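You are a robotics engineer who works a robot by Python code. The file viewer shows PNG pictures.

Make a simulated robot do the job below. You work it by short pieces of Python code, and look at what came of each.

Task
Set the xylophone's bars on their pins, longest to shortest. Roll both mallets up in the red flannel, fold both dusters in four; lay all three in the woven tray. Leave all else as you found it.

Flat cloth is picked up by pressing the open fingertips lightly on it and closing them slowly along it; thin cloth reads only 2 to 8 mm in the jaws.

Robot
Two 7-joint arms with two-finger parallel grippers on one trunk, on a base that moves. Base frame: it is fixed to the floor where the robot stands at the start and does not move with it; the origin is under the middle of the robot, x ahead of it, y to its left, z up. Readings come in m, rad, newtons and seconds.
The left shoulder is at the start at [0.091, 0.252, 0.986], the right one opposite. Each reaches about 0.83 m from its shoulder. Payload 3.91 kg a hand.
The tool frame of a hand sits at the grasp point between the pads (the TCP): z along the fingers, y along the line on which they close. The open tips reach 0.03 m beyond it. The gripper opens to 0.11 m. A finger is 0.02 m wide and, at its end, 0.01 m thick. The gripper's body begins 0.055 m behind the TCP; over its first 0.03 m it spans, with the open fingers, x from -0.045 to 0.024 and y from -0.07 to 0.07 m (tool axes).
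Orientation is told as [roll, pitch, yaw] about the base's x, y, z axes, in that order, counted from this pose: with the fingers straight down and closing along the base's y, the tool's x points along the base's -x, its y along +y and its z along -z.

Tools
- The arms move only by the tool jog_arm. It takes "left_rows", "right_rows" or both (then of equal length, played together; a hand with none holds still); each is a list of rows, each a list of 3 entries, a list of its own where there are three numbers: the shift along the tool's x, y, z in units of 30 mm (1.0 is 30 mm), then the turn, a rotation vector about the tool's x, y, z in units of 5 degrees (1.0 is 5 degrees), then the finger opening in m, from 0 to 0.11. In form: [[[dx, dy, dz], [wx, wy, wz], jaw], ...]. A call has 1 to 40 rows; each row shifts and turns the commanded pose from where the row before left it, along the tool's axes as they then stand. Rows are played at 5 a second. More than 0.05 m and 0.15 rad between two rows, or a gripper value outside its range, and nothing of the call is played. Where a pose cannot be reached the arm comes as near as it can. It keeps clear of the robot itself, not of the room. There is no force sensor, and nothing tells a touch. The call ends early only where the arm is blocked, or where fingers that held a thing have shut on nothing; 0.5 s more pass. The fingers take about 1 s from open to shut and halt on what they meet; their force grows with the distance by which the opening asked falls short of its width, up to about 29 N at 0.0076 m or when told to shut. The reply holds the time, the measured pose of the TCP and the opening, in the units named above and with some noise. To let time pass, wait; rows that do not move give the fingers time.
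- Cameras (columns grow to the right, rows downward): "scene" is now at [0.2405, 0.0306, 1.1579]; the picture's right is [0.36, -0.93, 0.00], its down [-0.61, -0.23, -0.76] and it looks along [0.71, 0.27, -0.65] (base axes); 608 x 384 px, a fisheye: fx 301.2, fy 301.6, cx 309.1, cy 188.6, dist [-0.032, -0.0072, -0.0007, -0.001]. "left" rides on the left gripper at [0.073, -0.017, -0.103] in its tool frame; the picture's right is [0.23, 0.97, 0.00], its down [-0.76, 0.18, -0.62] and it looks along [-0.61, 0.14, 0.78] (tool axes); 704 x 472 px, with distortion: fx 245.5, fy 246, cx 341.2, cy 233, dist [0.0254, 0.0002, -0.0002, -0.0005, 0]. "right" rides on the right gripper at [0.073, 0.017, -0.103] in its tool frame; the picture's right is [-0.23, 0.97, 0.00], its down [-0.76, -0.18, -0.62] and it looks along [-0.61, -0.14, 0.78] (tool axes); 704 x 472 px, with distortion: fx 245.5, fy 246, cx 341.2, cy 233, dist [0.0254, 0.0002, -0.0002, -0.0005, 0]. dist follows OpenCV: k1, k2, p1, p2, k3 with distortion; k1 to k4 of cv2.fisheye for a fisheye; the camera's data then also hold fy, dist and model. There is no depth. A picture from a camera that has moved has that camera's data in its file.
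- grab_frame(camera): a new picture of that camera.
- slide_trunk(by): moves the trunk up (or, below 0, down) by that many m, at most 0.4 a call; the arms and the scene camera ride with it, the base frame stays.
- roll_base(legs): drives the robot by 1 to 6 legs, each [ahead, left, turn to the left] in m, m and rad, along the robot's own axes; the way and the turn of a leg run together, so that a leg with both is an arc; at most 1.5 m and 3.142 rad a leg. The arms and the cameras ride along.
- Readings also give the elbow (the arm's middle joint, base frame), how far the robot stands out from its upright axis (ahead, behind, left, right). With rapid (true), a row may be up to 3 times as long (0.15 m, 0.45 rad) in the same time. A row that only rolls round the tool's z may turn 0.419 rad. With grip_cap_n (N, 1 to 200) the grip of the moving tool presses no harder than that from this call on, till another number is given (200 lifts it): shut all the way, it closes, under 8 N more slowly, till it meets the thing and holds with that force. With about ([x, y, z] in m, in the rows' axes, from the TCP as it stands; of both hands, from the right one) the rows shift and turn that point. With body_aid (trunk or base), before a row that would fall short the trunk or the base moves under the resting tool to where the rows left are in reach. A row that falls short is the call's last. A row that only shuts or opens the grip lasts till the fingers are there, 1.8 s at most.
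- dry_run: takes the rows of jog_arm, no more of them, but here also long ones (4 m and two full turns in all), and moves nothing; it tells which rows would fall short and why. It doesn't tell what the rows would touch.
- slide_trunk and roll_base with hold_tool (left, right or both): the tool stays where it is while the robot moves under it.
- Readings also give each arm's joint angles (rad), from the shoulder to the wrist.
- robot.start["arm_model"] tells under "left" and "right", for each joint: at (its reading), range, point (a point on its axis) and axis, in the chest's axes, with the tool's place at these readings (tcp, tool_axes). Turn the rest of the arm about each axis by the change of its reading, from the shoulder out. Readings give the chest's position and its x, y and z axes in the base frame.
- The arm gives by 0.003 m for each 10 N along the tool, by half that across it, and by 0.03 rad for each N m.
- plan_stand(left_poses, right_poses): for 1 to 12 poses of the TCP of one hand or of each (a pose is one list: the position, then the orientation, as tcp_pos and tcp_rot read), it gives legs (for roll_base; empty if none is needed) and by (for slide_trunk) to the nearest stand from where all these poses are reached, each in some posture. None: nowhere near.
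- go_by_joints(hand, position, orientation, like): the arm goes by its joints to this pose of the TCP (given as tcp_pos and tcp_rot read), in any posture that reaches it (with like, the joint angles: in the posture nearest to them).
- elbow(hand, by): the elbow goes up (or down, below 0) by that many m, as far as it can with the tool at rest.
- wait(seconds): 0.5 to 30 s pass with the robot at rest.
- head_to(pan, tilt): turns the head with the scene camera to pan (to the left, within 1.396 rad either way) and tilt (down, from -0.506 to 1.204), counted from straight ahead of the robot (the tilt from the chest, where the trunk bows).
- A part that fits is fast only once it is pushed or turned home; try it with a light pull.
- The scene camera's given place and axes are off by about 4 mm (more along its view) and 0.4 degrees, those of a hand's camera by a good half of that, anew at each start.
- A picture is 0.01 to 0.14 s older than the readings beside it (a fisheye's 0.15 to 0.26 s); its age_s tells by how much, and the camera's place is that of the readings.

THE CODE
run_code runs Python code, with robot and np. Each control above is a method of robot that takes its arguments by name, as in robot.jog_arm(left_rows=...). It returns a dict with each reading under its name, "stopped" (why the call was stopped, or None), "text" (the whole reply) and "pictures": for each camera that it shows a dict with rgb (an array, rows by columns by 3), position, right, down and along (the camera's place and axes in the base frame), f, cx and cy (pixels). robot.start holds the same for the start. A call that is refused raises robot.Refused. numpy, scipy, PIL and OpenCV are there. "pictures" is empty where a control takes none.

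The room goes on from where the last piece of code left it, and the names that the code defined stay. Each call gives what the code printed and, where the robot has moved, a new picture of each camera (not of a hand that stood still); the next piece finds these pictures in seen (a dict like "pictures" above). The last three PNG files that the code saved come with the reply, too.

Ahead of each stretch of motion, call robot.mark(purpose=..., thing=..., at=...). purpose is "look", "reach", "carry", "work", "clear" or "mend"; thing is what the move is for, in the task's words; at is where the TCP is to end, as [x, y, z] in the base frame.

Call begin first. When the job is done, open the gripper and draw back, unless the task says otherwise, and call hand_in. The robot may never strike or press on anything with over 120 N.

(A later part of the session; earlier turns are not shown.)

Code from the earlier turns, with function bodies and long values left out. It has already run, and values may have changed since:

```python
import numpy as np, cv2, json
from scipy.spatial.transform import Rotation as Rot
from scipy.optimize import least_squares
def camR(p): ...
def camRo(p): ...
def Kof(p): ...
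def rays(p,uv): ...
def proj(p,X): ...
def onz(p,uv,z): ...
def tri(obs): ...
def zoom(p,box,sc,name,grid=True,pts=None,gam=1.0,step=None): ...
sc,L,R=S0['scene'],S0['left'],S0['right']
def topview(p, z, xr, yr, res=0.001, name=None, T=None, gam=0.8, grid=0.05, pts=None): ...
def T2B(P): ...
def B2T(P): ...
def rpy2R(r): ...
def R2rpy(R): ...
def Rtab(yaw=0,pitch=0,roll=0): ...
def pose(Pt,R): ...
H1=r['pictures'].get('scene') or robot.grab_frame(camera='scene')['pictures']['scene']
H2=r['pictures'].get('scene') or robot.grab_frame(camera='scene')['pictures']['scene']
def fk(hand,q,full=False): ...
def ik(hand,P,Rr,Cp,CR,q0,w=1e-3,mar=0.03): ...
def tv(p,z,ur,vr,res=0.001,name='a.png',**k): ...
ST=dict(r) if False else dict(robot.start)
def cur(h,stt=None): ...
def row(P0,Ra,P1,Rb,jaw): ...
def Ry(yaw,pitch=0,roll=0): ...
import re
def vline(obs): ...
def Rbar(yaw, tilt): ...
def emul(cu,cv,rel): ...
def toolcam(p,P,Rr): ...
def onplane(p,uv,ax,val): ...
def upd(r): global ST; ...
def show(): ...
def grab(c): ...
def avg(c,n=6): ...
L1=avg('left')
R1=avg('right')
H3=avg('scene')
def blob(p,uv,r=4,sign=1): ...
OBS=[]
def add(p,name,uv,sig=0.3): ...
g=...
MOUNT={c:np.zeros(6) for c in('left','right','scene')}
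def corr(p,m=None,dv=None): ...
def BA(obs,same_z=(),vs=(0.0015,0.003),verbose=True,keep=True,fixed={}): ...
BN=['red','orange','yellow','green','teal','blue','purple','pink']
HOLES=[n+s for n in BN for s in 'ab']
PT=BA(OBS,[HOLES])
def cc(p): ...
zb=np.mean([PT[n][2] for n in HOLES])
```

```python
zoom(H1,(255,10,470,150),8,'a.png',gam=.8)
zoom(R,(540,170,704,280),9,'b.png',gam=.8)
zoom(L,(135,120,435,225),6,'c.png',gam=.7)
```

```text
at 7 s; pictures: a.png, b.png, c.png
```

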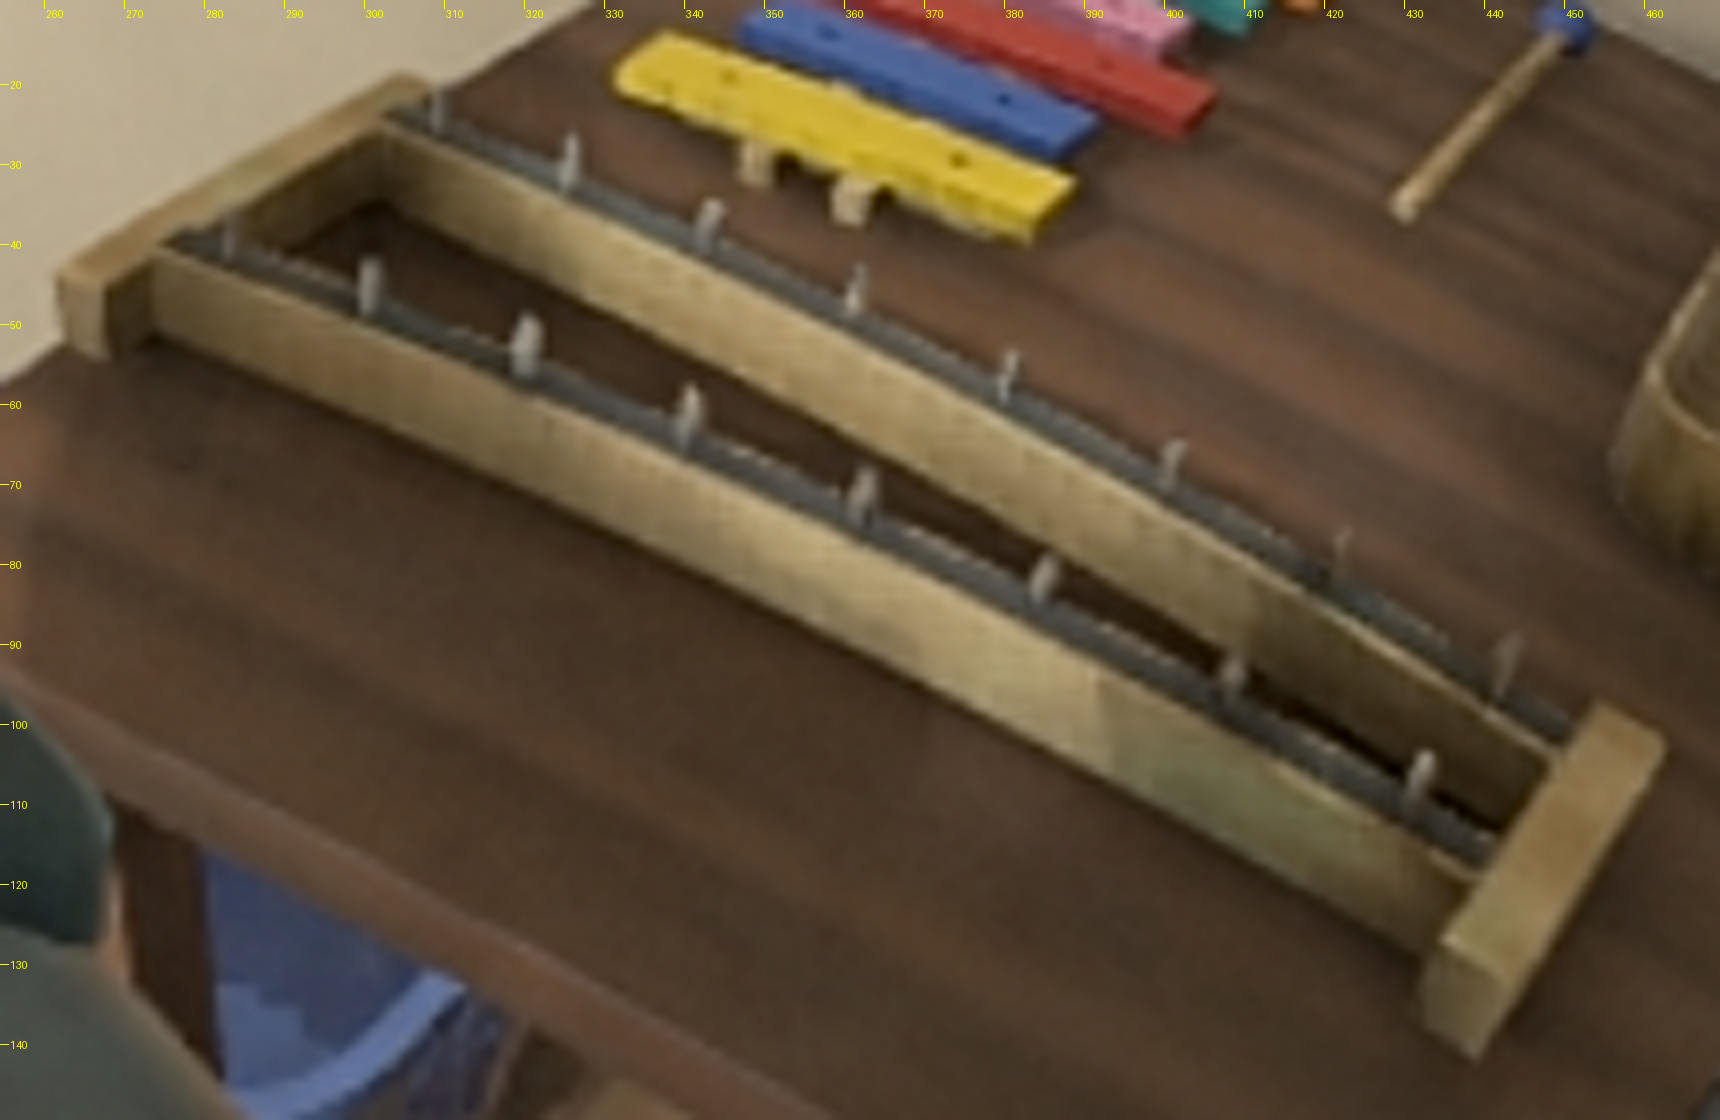

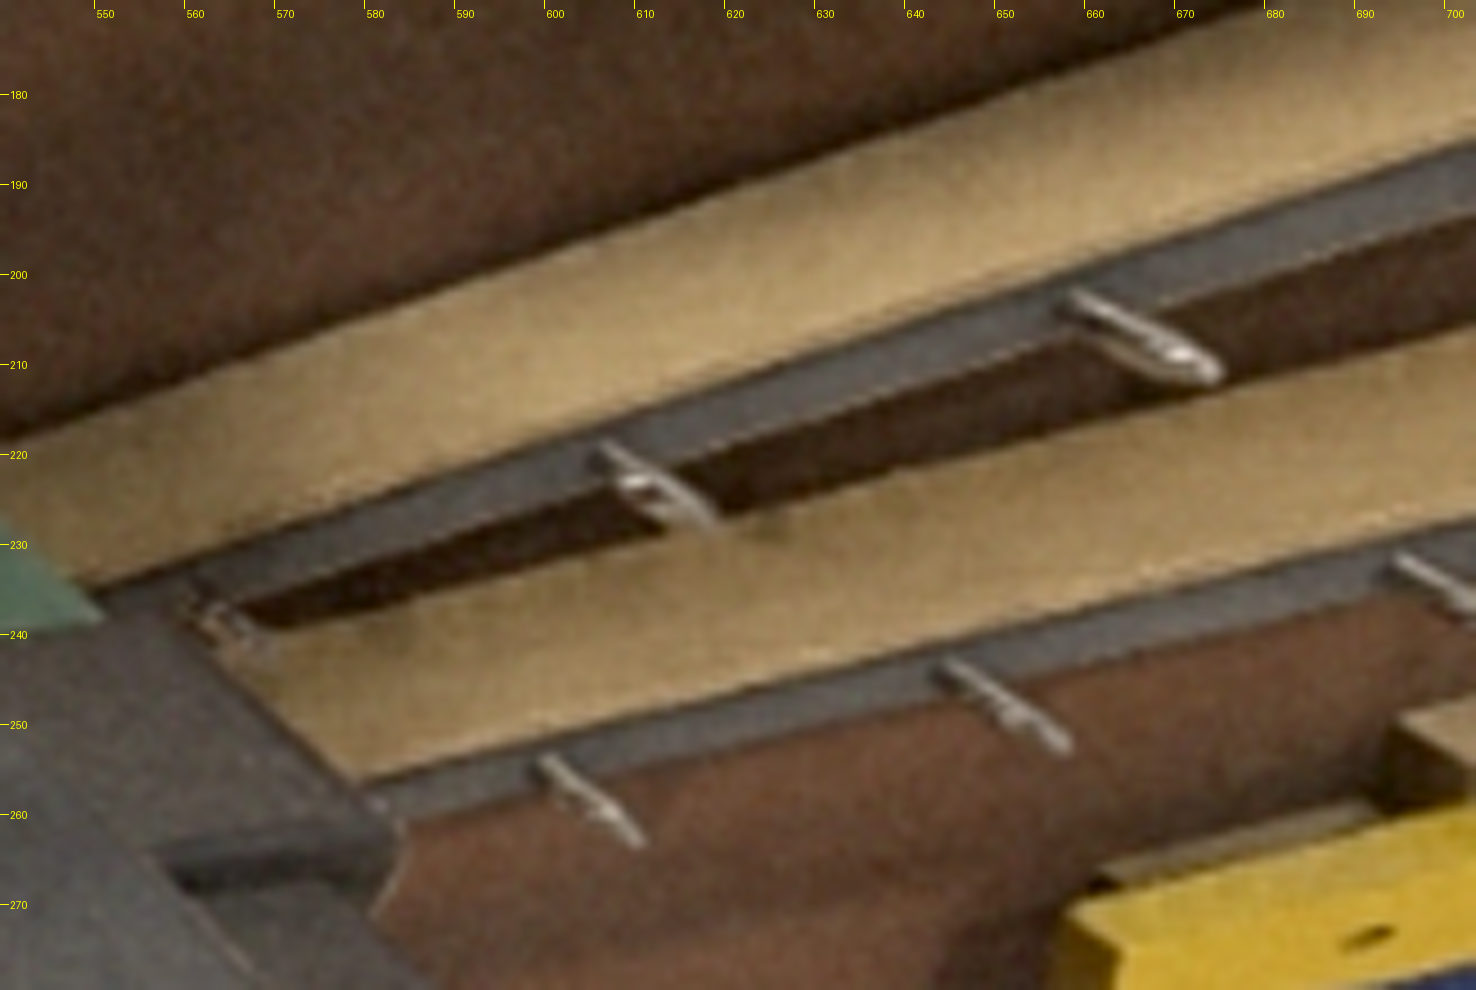

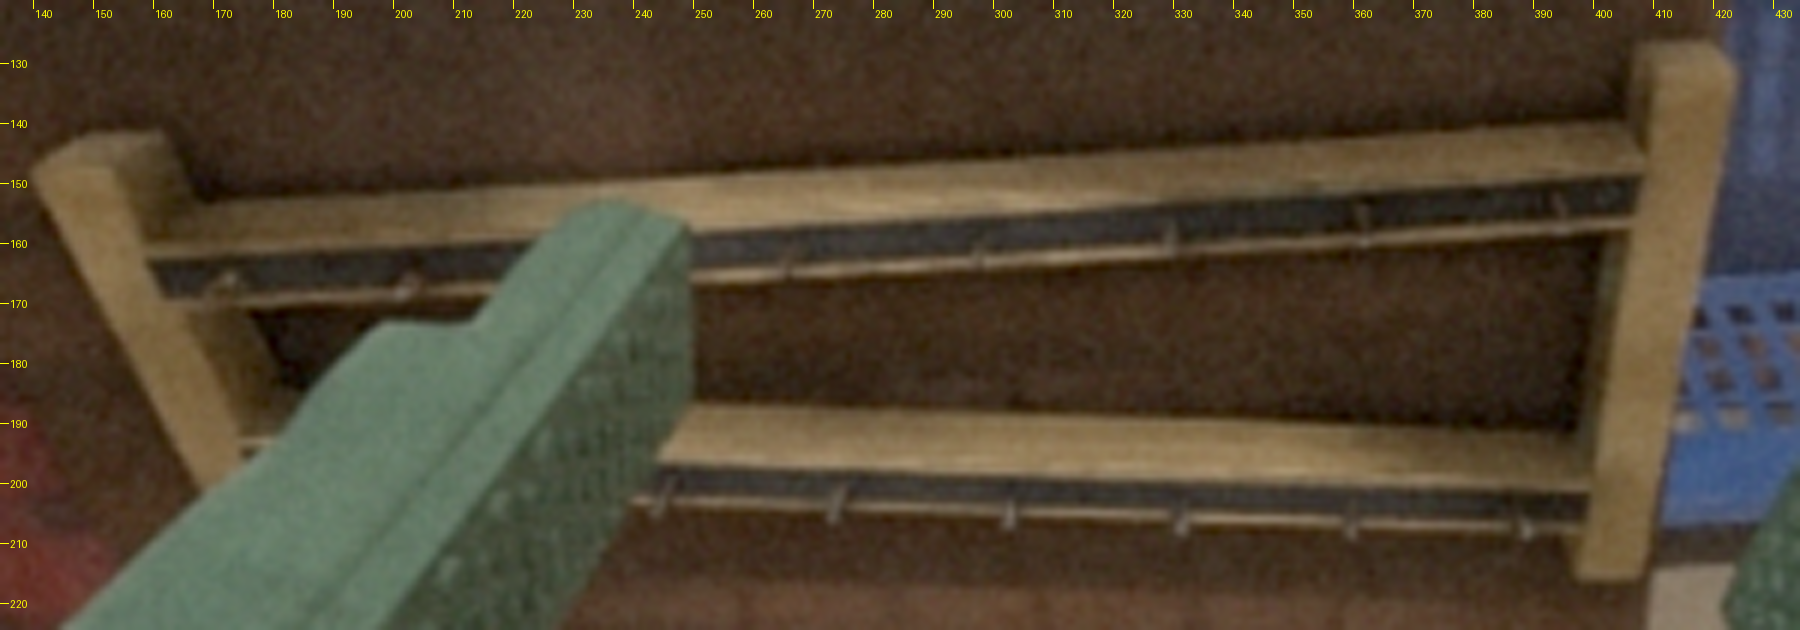

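```python
def addd(p,d,sig):
    for n,a in d.items(): add(p,n,a,sig)
addd(R1,dict(n7=(422.5,62),n6=(487.5,20.3),f7=(438,129),f6=(494.5,104.5),f5=(559.5,76),f4=(637,42.5),fl_nl=(264,15),fl_nr=(91,159),fl_fl=(374,219)),0.7)
addd(H3,dict(f0=(177.5,187),f1=(198,197.5),f2=(220,209),f3=(244.3,221.7),f4=(271.5,235.7),f5=(301,249.5),f6=(334,265),f7=(366,279),n3=(215,262),n4=(245.7,276),n5=(278,289),n6=(314,303.3),n7=(350,317.5),fl_fl=(436,260)),0.7)
addd(H1,dict(f0=(309.3,20.5),f1=(326,26.7),f2=(344,34.7),f3=(362.3,43),f4=(381.3,53.7),f5=(402,64.7),f6=(422.7,76),f7=(443.5,89),n0=(283.3,36),n1=(301,42),n2=(320.5,49),n3=(341,58),n4=(363,68),n5=(386,79.3),n6=(409.3,91),n7=(433,103.7),yellowb=(374.4,29.5),yellowa=(345.6,19),blueb=(380,21.8),bluea=(358,13.5),fl_fl=(489,108.5)),0.7)
addd(sc,dict(f1=(163.2,172.2),f2=(180.3,173.5),f3=(198.8,176),f4=(219.3,178),f5=(240.7,180.3),f6=(263,181.7),f7=(287.5,185),n1=(145.2,196.7),n2=(164,198.3),n3=(184.7,200),n4=(207,201),n5=(230.7,202.7),n6=(255.7,204.3),n7=(282,205)),0.7)
addd(L,dict(f0=(389,208),f1=(359.7,207.8),f2=(331,207.6),f3=(302.3,206.6),f4=(273.2,205.6),f5=(243.5,204.7),n7=(170,168.3),n6=(200.7,168.3),n4=(265,165),n3=(297.5,163),n2=(329.5,161),n1=(361.7,159),n0=(394.7,157),fl_nl=(80,99)),0.7)
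addd(R,dict(fl_nl=(422.5,217),fl_nr=(275,275.5)),0.7); add(L1,'fl_fl',(16,71),0.7)
PINS=[s+str(i) for i in range(8) for s in 'nf']
PT=BA(OBS,[HOLES,PINS,['fl_nl','fl_nr','fl_fl']])
for i in range(8):
    a,b=B2T(PT['f%d'%i]),B2T(PT['n%d'%i]); print(i,(a+b)/2,round(np.linalg.norm(a-b),4),round(np.degrees(np.arctan2((a-b)[1],(a-b)[0])),2))
for n in('fl_nl','fl_nr','fl_fl'): print(n,B2T(PT[n]))
for n in BN:
    a,b=B2T(PT[n+'a']),B2T(PT[n+'b']); print(n,(a+b)/2,round(np.linalg.norm(a-b),4),round(np.degrees(np.arctan2(-(a-b)[0],(a-b)[1])),2))
print('baseboard foot',B2T(onz(cc(L1),[(545,128.3),(620,122)],0)))
for uu in (1.10,1.115,1.13):
    print(uu,[ (proj(cc(L1),T2B([uu,1.35,h]))).round(1) for h in (0.06,0.08,0.1)])
def vert_h(p,uv,X):
    d=rays(p,uv)[0]; t=((X-p['position'])[:2]@d[:2])/(d[:2]@d[:2]); return (p['position']+t*d)
print('pin bases',[vert_h(cc(R1),uv,PT[n])[2].round(4) for n,uv in dict(f5=(548.5,75),f4=(619,44)).items()],[vert_h(cc(H1),uv,PT[n])[2].round(4) for n,uv in dict(n2=(320,55.7),n3=(340.3,64.5),n4=(361.7,74.3),n7=(431,110)).items()])
Xb=onz(cc(R1),[(650,131.3)],PT['yellowb'][2])[0]; print('bar bottom',vert_h(cc(R1),(641,128.7),Xb),Xb)
```

```text
left [-0.5011  1.6569  0.7358] [ 0.012   0.0657 -0.0049]
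right [ 0.2058 -0.1988 -0.8501] [-0.1305  0.0583 -0.2009]
scene [ 0.4266  6.3831 -1.8412] [-0.3354  0.5612  0.3415]
   left [-0.2 -0.  -0.4] [-0.03  0.05  0.05] 0.13
   scene [ 0.3  0.4 -0.7] [-0.14  0.04  0.06] 0.39
   left [ 1.  -0.   0.6] [ 0.05 -0.03 -0.02] 0.52
   scene [-0.9 -0.3 -0.2] [ 0.04  0.01 -0.04] 0.29
   right [-2.6  0.7 -0.1] [-0.08 -0.17  0.26] 0.24
   right [1.  0.2 1.4] [-0.24 -0.18  0.36] 0.35
   scene [ 0.2 -0.3  0.5] [ 0.04 -0.03 -0.12] 0.29
0 [0.6145 0.317  0.8205] 0.0781 -2.11
1 [0.6129 0.274  0.8205] 0.075 -3.38
2 [0.611  0.2314 0.8206] 0.0714 -3.91
3 [0.6083 0.189  0.8205] 0.0676 -3.95
4 [0.606  0.1459 0.8205] 0.0628 -3.5
5 [0.6038 0.103  0.8205] 0.0582 -3.98
6 [0.6015 0.06   0.8205] 0.0546 -3.69
7 [0.5992 0.0173 0.8205] 0.0508 -3.53
fl_nl [ 0.4924 -0.0707  0.7791]
fl_nr [ 0.4899 -0.3069  0.7788]
fl_fl [ 0.7088 -0.0776  0.7788]
red [0.8341 0.2449 0.7967] 0.0795 1.43
orange [0.9669 0.2452 0.7969] 0.0754 -1.26
yellow [0.7447 0.2453 0.7968] 0.0715 1.51
green [1.0572 0.2449 0.7968] 0.0671 -1.42
teal [0.9226 0.2449 0.7968] 0.0626 1.31
blue [0.7894 0.2452 0.7968] 0.0588 -1.36
purple [1.0112 0.2447 0.7968] 0.0545 1.69
pink [0.8781 0.2452 0.7968] 0.0501 -1.75
baseboard foot [[1.0699 1.1561 0.    ]
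 [1.0707 1.4501 0.    ]]
1.1 [array([[601.5, 135.8]]), array([[605.7, 137.3]]), array([[610. , 138.8]])]
1.115 [array([[599.3, 139.5]]), array([[603.4, 141.1]]), array([[607.6, 142.6]])]
1.13 [array([[597.2, 143.2]]), array([[601.2, 144.8]]), array([[605.3, 146.4]])]
pin bases [np.float64(0.8088), np.float64(0.808)] [np.float64(0.8059), np.float64(0.8062), np.float64(0.8064), np.float64(0.8076)]
bar bottom [0.647  0.3901 0.7885] [0.647  0.3901 0.7968]
at 7 s; pictures: none, as the robot has not moved
```

```python
ZT=0.778
print(B2T(onz(cc(H3),[(280,77),(360,92.5),(398,101.5)],ZT)))
print(B2T(onz(cc(sc),[(201,100.5),(260,98.5),(298,98.5)],ZT)))
print(B2T(onz(cc(L1),[(5,292),(40,291)],ZT)))
print('front',B2T(onz(cc(L),[(433,34),(100,57),(0,63)],ZT)))
print('foot',B2T(onz(cc(L),[(535,180.5),(595,176)],0)),B2T(onz(cc(sc),[(26,220),(35,221.5),(97,233)],0)))
zoom(R1,(580,270,704,420),7,'a.png',gam=.9)
zoom(H3,(190,0,420,130),7,'b.png',gam=.9)
zoom(L1,(0,230,130,400),6,'c.png',gam=.7)
```

```text
[[1.0833 0.3562 0.778 ]
 [1.0879 0.1468 0.778 ]
 [1.0917 0.054  0.778 ]]
[[1.085  0.3574 0.778 ]
 [1.0846 0.1565 0.778 ]
 [1.085  0.0375 0.778 ]]
[[ 1.0854 -0.4448  0.778 ]
 [ 1.0883 -0.3735  0.778 ]]
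front [[ 0.4569  0.3595  0.778 ]
 [ 0.4538 -0.0199  0.778 ]
 [ 0.4547 -0.1349  0.778 ]]
foot [[1.0767 1.1745 0.    ]
 [1.0749 1.4462 0.    ]] [[1.0665 2.2126 0.    ]
 [1.0733 2.0559 0.    ]
 [1.083  1.2849 0.    ]]
at 7 s; pictures: a.png, b.png, c.png
```

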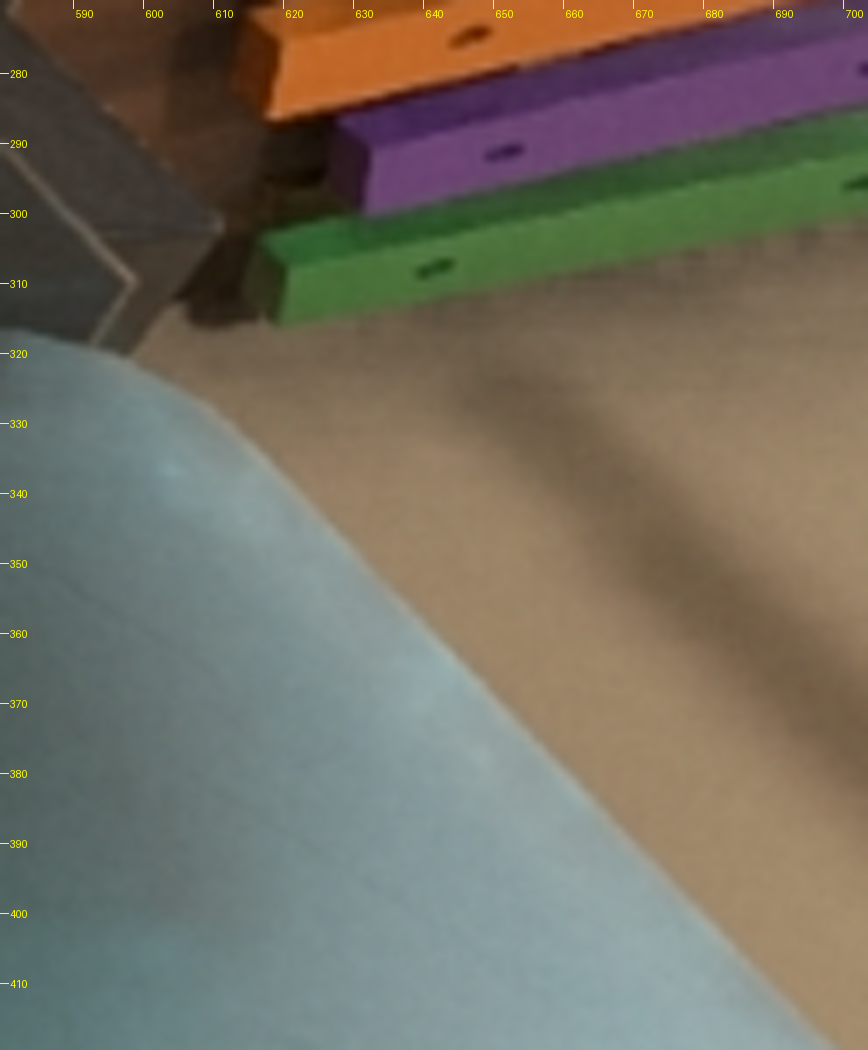

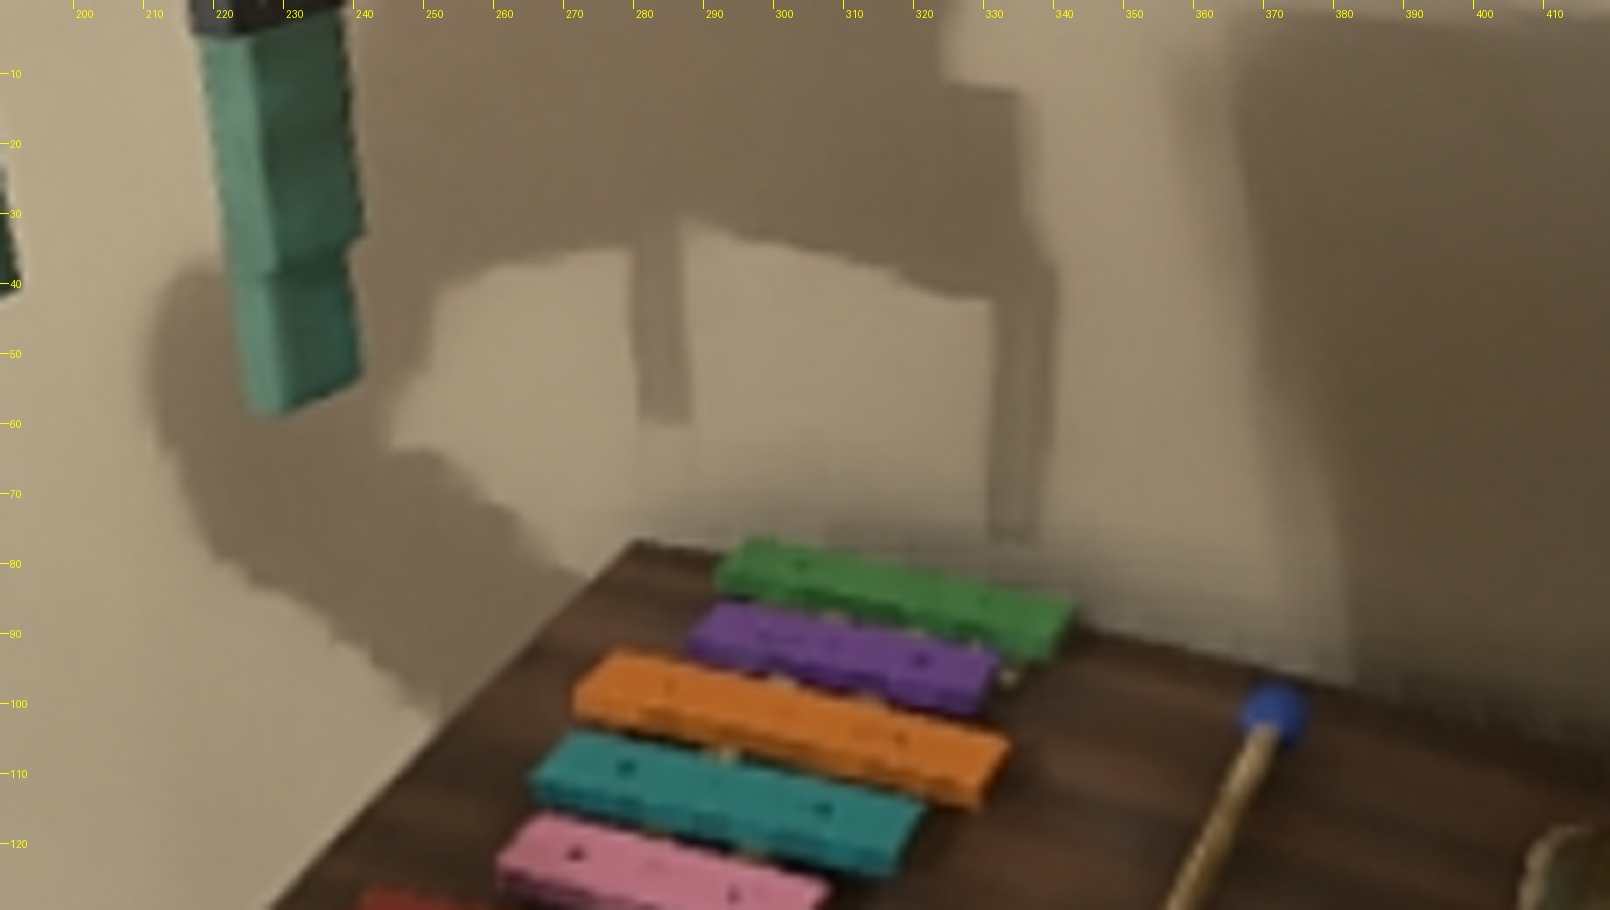

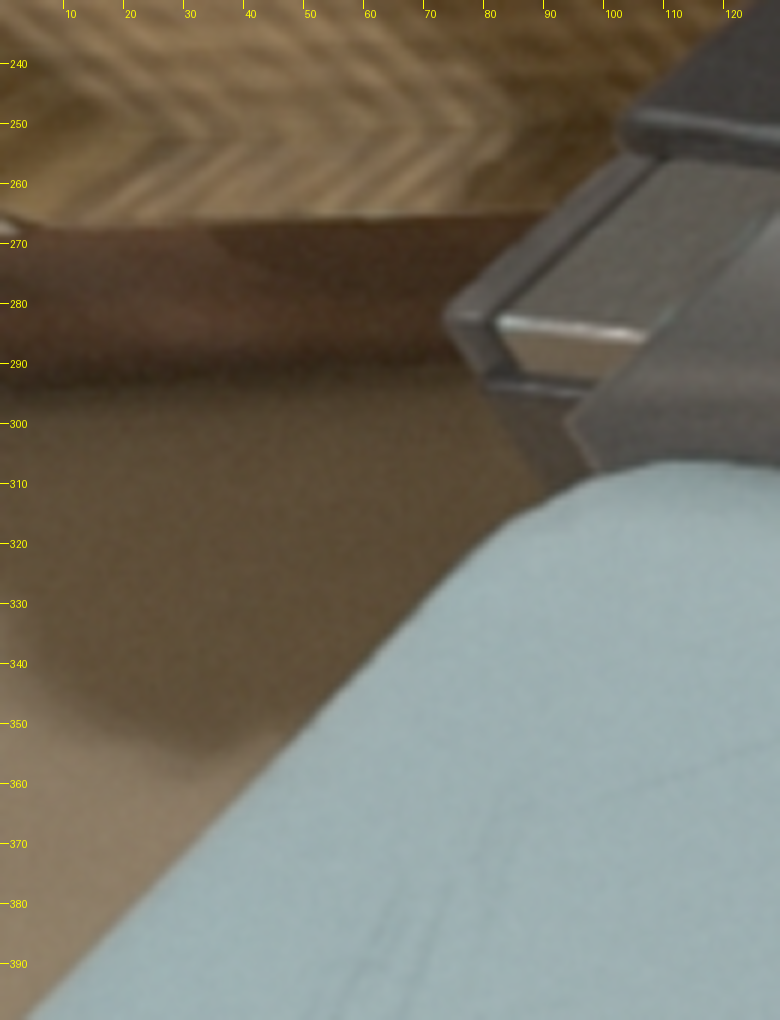

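```python
from scipy.spatial.transform import Slerp
def dense(start,wps,blend=0.03,n=60):
    """start,wps: (P base,R,jaw). returns dense samples with rounded corners"""
    W=[start]+list(wps); out=[]
    def lerp(a,b,s): return (a[0]+(b[0]-a[0])*s, a[1]@Rot.from_rotvec(Rot.from_matrix(a[1].T@b[1]).as_rotvec()*s).as_matrix(), a[2]+(b[2]-a[2])*s)
    Ls=[max(np.linalg.norm(W[i+1][0]-W[i][0]),1e-6) for i in range(len(W)-1)]
    bl=blend if hasattr(blend,'__len__') else [blend]*(len(W)-2)
    fa=[0]+[min(0.5,bl[i-1]/Ls[i]) for i in range(1,len(W)-1)]
    fb=[min(0.5,bl[i]/Ls[i]) for i in range(len(W)-2)]+[0]
    for i in range(len(W)-1):
        for s in np.linspace(fa[i],1-fb[i],n): out.append(lerp(W[i],W[i+1],s))
        if i<len(W)-2 and fb[i]>0:
            a=lerp(W[i],W[i+1],1-fb[i]);c=lerp(W[i+1],W[i+2],fa[i+1])
            for s in np.linspace(0,1,n//2)[1:-1]: out.append(lerp(lerp(a,W[i+1],s),lerp(W[i+1],c,s),s))
    return out
def cost(D,v,w,jw):
    c=[0]
    for a,b in zip(D[:-1],D[1:]):
        c.append(c[-1]+max(np.linalg.norm(b[0]-a[0])/v,np.linalg.norm(Rot.from_matrix(a[1].T@b[1]).as_rotvec())/w,abs(b[2]-a[2])/jw)+1e-9)
    return np.array(c)
def prof(N):
    t=(np.arange(N)+.5); k=min(2.0,N/2); sp=np.minimum(1,np.minimum(t,N-t)/k); return np.cumsum(sp)/sp.sum()
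def sample(D,c,N):
    out=[]
    for s in prof(N)*c[-1]:
        i=min(max(np.searchsorted(c,s),1),len(c)-1); f=np.clip((s-c[i-1])/(c[i]-c[i-1]),0,1); a,b=D[i-1],D[i]
        out.append((a[0]+(b[0]-a[0])*f,a[1]@Rot.from_rotvec(Rot.from_matrix(a[1].T@b[1]).as_rotvec()*f).as_matrix(),a[2]+(b[2]-a[2])*f))
    return out
JAW=dict(left=0.11,right=0.11)
def torows(start,S):
    rows=[];p=start
    for q in S: rows.append(row(p[0],p[1],q[0],q[1],min(max(q[2],0),0.11))); p=q
    return rows
def fresh():
    global ST
    r=robot.grab_frame(camera='scene')
    if 'left_tcp_pos' in r: ST=r
def plan(left=None,right=None,v=0.04,w=0.125,blend=0.03,jw=0.022,hold=0,starts=None):
    hs={h:x for h,x in(('left',left),('right',right)) if x}; info={}
    for h,wp in hs.items():
        P,Rr=cur(h) if not(starts and h in starts) else starts[h]; st=(P,Rr,JAW[h]); W=[];pv=st
        for x in wp:
            pv=(T2B(x[0]) if x[0] is not None else pv[0], x[1] if len(x)>1 and x[1] is not None else pv[1], x[2] if len(x)>2 and x[2] is not None else pv[2]); W.append(pv)
        D=dense(st,W,blend); info[h]=(st,D,cost(D,v,w,jw))
    C=max(i[2][-1] for i in info.values()); N=int(np.ceil(C+2)) if C>2 else max(1,int(np.ceil(2*C)))
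    out={}
    for h,(st,D,c) in info.items():
        S=sample(D,c,N); S+=[S[-1]]*hold; out[h+'_rows']=torows(st,S)
    return out
def dry(**k):
    rows=plan(**k); n=len(next(iter(rows.values())))
    if n>40: rows=plan(**{**k,'v':k.get('v',0.04)*n/36,'w':k.get('w',0.125)*n/36})
    t=robot.dry_run(**rows)['text']; print(n,'rows:',t); return t
def move(cap=None,check=True,**k):
    rows=plan(**k); n=len(next(iter(rows.values())))
    for i in range(0,n,40):
        part={a:b[i:i+40] for a,b in rows.items()}
        if check:
            t=robot.dry_run(**part)['text']
            if 'every row is in reach' not in t: print('DRY:',t); raise RuntimeError('not in reach')
        if cap is not None: part['grip_cap_n']=cap
        r=upd(robot.jog_arm(**part))
        for a,b in part.items():
            if a.endswith('_rows'): JAW[a[:-5]]=b[-1][2]
        ex=[l for l in r['text'].split('\n') if not re.match(r'(time|left_|right_|trunk|robot x|stands|chest|head)',l)]
        if ex: print('NOTE',ex)
        if r.get('stopped'): break
    return r
def grip(h,w,cap=None,n=1):
    k={h+'_rows':[[[0,0,0],[0,0,0],w]]*n}
    if cap is not None: k['grip_cap_n']=cap
    r=upd(robot.jog_arm(**k)); JAW[h]=w; print('width',r[h+'_gripper_width']); return r
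def mark(purpose,thing,Pt): robot.mark(purpose=purpose,thing=thing,at=[round(float(a),4) for a in T2B(Pt)])
TILT=np.radians(22)
def barpose(a,b,dz=0.0):
    # a,b: holes (table frame) on the bar's top; returns TCP and R for the pick
    c=(a+b)/2; d=(a-b); yaw=np.arctan2(d[1],d[0]); d=np.array([np.cos(yaw),np.sin(yaw),0])
    return c+d*0.008+[0,0,-0.0105+0.0312+dz],Rbar(yaw,TILT)
Pg,Rg=barpose(B2T(PT['reda']),B2T(PT['redb'])); print(Pg)
fresh(); show()
k=dict(left=[(Pg+[-0.01,0.01,0.10],Rg,0.036),(Pg+[0,0,0.04],Rg,0.036)],right=[([0.60,-0.22,0.97],Rtab(-0.1),None)])
dry(**k)
dry(left=k['left']+[(Pg,Rg),(Pg+[0,0,0.06],Rg),([0.622,0.317,0.88],Rbar(-0.05,TILT)),([0.622,0.317,0.835],Rbar(-0.05,TILT)),([0.619,0.23,0.835],Rbar(-0.05,TILT)),([0.614,0.145,0.835],Rbar(-0.05,TILT)),([0.607,0.017,0.835],Rbar(-0.05,TILT))],right=k['right'],blend=0)
```

```text
[0.8339 0.2529 0.8174]
left T [0.7709 0.2985 1.0283] rpy [ -0.3   0.4 -17.2] w 0.1101 q [2.937, 1.22, -1.723, 1.852, -1.154, 2.007, -2.433] el [0.6021 0.5152 1.078 ]
right T [ 0.5994 -0.0623  0.9321] rpy [ -0.1   0.3 -17.4] w 0.1101 q [2.443, 0.23, -1.363, 1.988, 1.897, -1.712, 1.808] el [ 0.5516 -0.3621  1.0701]
base [0.2486 0.0453] -0.299 chest [0.2981, 0.1159, 0.9985] t 7.5
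19 rows: every row is in reach
44 rows: every row is in reach
at 7 s; pictures: scene
```

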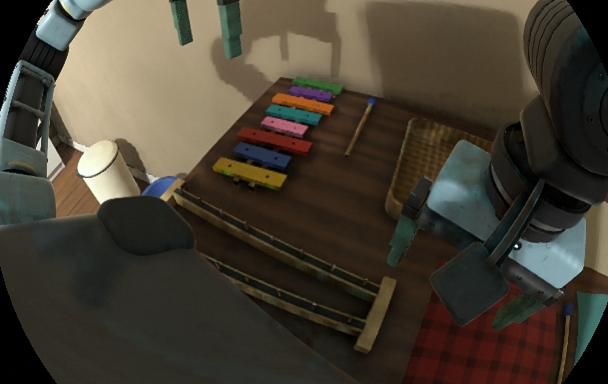

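```python
mark("reach","red bar",Pg+[0,0,0.035])
move(left=[(Pg+[-0.005,0.005,0.09],Rg,0.036),(Pg+[0,0,0.035],Rg,0.036)],right=[([0.60,-0.22,0.97],Rtab(-0.1),None)])
show(); L2=avg('left'); L2['tcp']=cur('left')
zoom(L2,(150,0,560,300),4,'a.png',gam=.7,pts=proj(corr(L2),[PT[n] for n in HOLES]))
```

```text
NOTE ["left joints allow a turn about the tool's z of: [2.269, -3.665]", "right joints allow a turn about the tool's z of: [1.92, -4.189]"]
left T [0.8341 0.2534 0.8523] rpy [-0.2 21.8 91.2] w 0.0362 q [2.527, 1.328, -1.813, 1.864, -1.225, 1.326, -0.747] el [0.6025 0.5296 1.0129]
right T [ 0.5999 -0.2204  0.9701] rpy [-0.1  0.1 -5.8] w 0.1101 q [2.506, 0.681, -1.342, 2.058, 1.983, -1.819, 1.257] el [ 0.4559 -0.4791  1.0741]
base [0.2486 0.0453] -0.299 chest [0.298, 0.1159, 0.9976] t 11.6
at 12 s; pictures: scene, right, left, a.png
```

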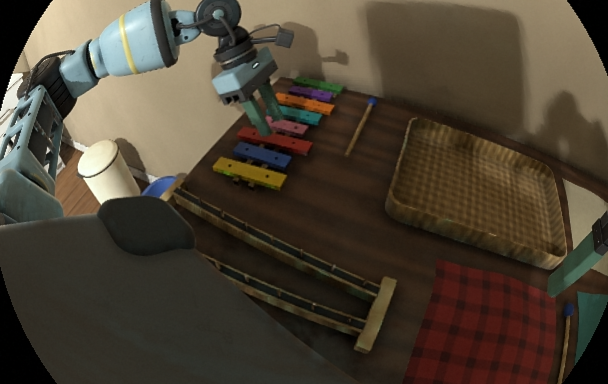

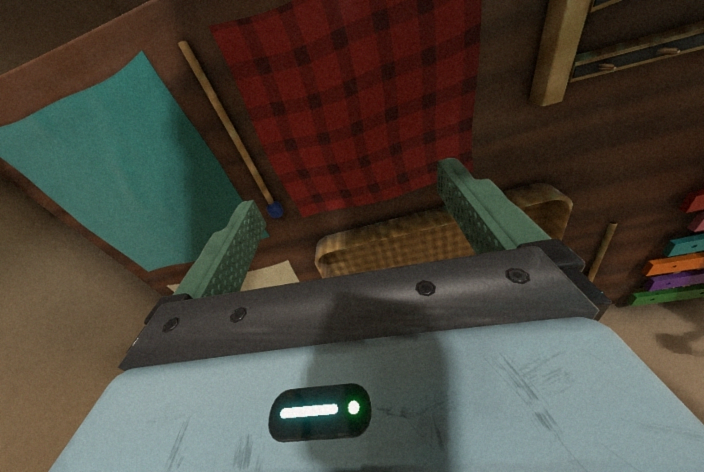

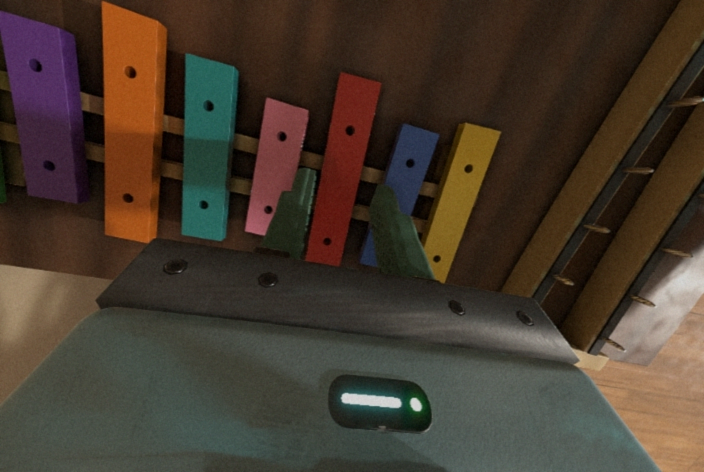

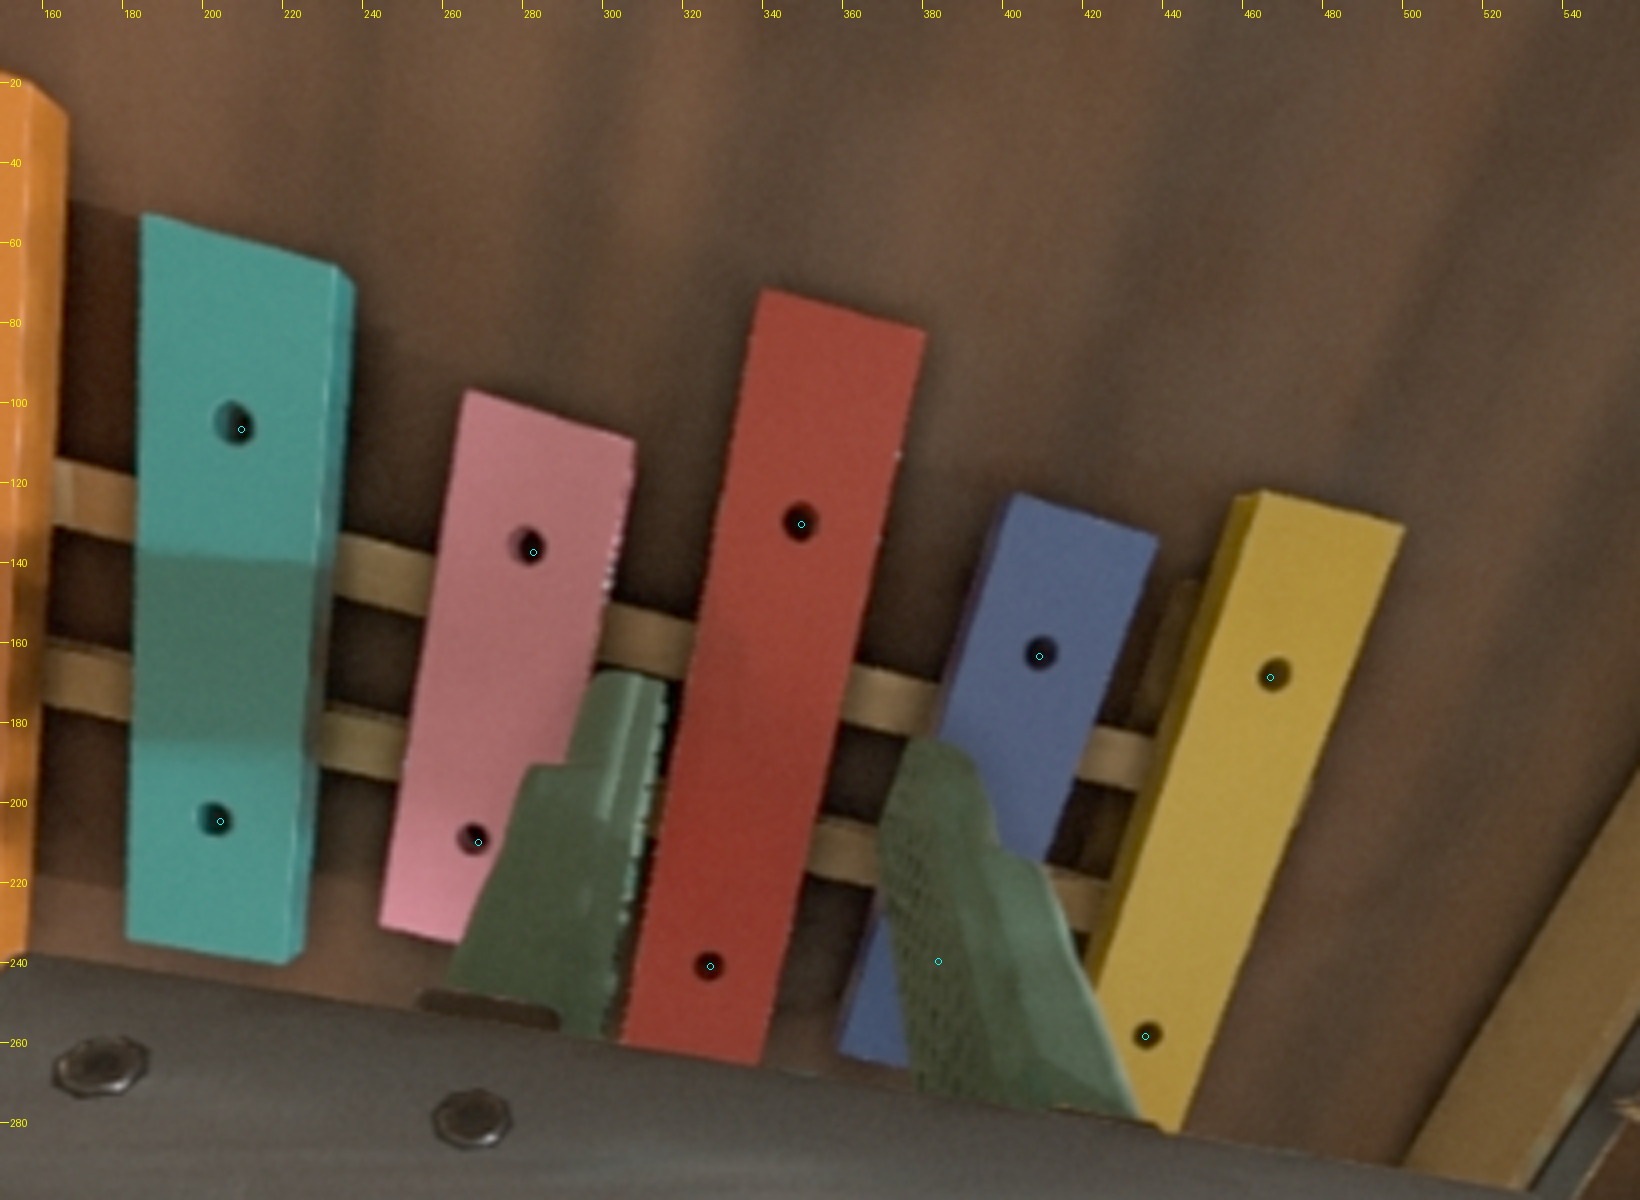

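```python
def hole(p,uv,r=9,thr=0.86):
    s=6; x0,y0=int(round(uv[0]))-r,int(round(uv[1]))-r
    if x0<0 or y0<0 or x0+2*r+1>p['rgb'].shape[1] or y0+2*r+1>p['rgb'].shape[0]: return None
    a=p['rgb'][y0:y0+2*r+1,x0:x0+2*r+1].astype(np.float32); a=cv2.resize(a,None,fx=s,fy=s,interpolation=cv2.INTER_CUBIC)
    ch=np.argmax(np.median(a.reshape(-1,3),0)); g=a[...,ch]; bg=np.median(g)
    m=(g<bg*thr).astype(np.uint8); n,lab,stt,cen=cv2.connectedComponentsWithStats(m)
    ok=[i for i in range(1,n) if stt[i,4]>200 and stt[i,0]>0 and stt[i,1]>0 and stt[i,0]+stt[i,2]<g.shape[1] and stt[i,1]+stt[i,3]<g.shape[0]]
    if not ok: return None
    i=min(ok,key=lambda i:np.hypot(*(cen[i]-g.shape[0]/2)))
    cnt=max(cv2.findContours((lab==i).astype(np.uint8),cv2.RETR_EXTERNAL,cv2.CHAIN_APPROX_NONE)[0],key=len)
    M=cv2.moments(cv2.convexHull(cnt)); c=np.array([M['m10'],M['m01']])/M['m00']
    return (c+.5)/s-.5+[x0,y0]
for n in HOLES:
    if n in('bluea',): continue
    uv=proj(corr(L2),PT[n])[0]; h=hole(L2,uv,12)
    if h is not None: add(L2,n,h,0.3); print(n,h,h-uv)
PT=BA(OBS,[HOLES,PINS,['fl_nl','fl_nr','fl_fl']])
for n in BN:
    a,b=B2T(PT[n+'a']),B2T(PT[n+'b']); print(n,(a+b)/2,round(np.linalg.norm(a-b),4),round(np.degrees(np.arctan2(-(a-b)[0],(a-b)[1])),2))
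zoom(L2,(255,150,445,290),9,'a.png',gam=.55)
zoom(L1,(180,140,300,250),9,'b.png',gam=.7)
zoom(L1,(410,180,530,290),9,'c.png',gam=.7)
```

```text
reda [326.803 241.048] [-0.2558 -0.0901]
redb [349.6472 130.0961] [-0.3401 -0.6235]
orangea [127.4843 197.6443] [-2.502  -1.6905]
orangeb [130.3675  71.9807] [-1.6465 -1.5143]
yellowa [436.3677 258.3985] [ 0.4438 -0.2753]
yellowb [468.243  168.2579] [ 1.0505 -0.6533]
teala [203.5046 204.3841] [-1.0108 -0.4271]
tealb [208.298  105.6299] [-1.5507 -1.2332]
blueb [409.7699 162.8604] [ 0.4842 -0.6699]
purplea [ 48.7234 165.2851] [-2.9299 -1.0913]
purpleb [35.6029 65.2639] [-2.0648 -0.8317]
pinka [268.1308 209.2708] [-0.8764 -0.7403]
pinkb [281.4729 136.0944] [-1.3812 -1.4948]
left [-0.4169  1.8502  0.9636] [-0.0183  0.013  -0.006 ]
right [ 0.2965 -0.0325 -0.8618] [-0.136   0.0551 -0.1924]
scene [ 0.3242  6.116  -1.7612] [-0.3116  0.5991  0.3442]
   left [-0.3 -0.1 -0.1] [0.   0.03 0.06] 0.13
   scene [ 0.3  0.4 -0.7] [-0.15  0.02  0.05] 0.4
   left [1.  0.1 0.7] [ 0.07 -0.04 -0.02] 0.51
   scene [-0.9 -0.2 -0.2] [ 0.04  0.01 -0.03] 0.29
   right [-2.4  0.7  0.1] [-0.08 -0.18  0.24] 0.26
   right [1.2 0.3 1.5] [-0.24 -0.18  0.35] 0.33
   scene [ 0.2 -0.3  0.5] [ 0.04 -0.03 -0.12] 0.3
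   left [-0.  -0.1 -0.5] [ 0.02 -0.07 -0.01] 0.07
red [0.8346 0.2449 0.7971] 0.0794 1.47
orange [0.9677 0.2448 0.7971] 0.075 -1.82
yellow [0.7452 0.2451 0.7971] 0.0714 1.4
green [1.058  0.2448 0.7971] 0.0671 -1.48
teal [0.9232 0.2448 0.7971] 0.0626 1.49
blue [0.7899 0.2451 0.7972] 0.0588 -1.48
purple [1.012  0.2446 0.7971] 0.0542 1.11
pink [0.8789 0.2449 0.7971] 0.0501 -1.47
at 12 s; pictures: a.png, b.png, c.png
```

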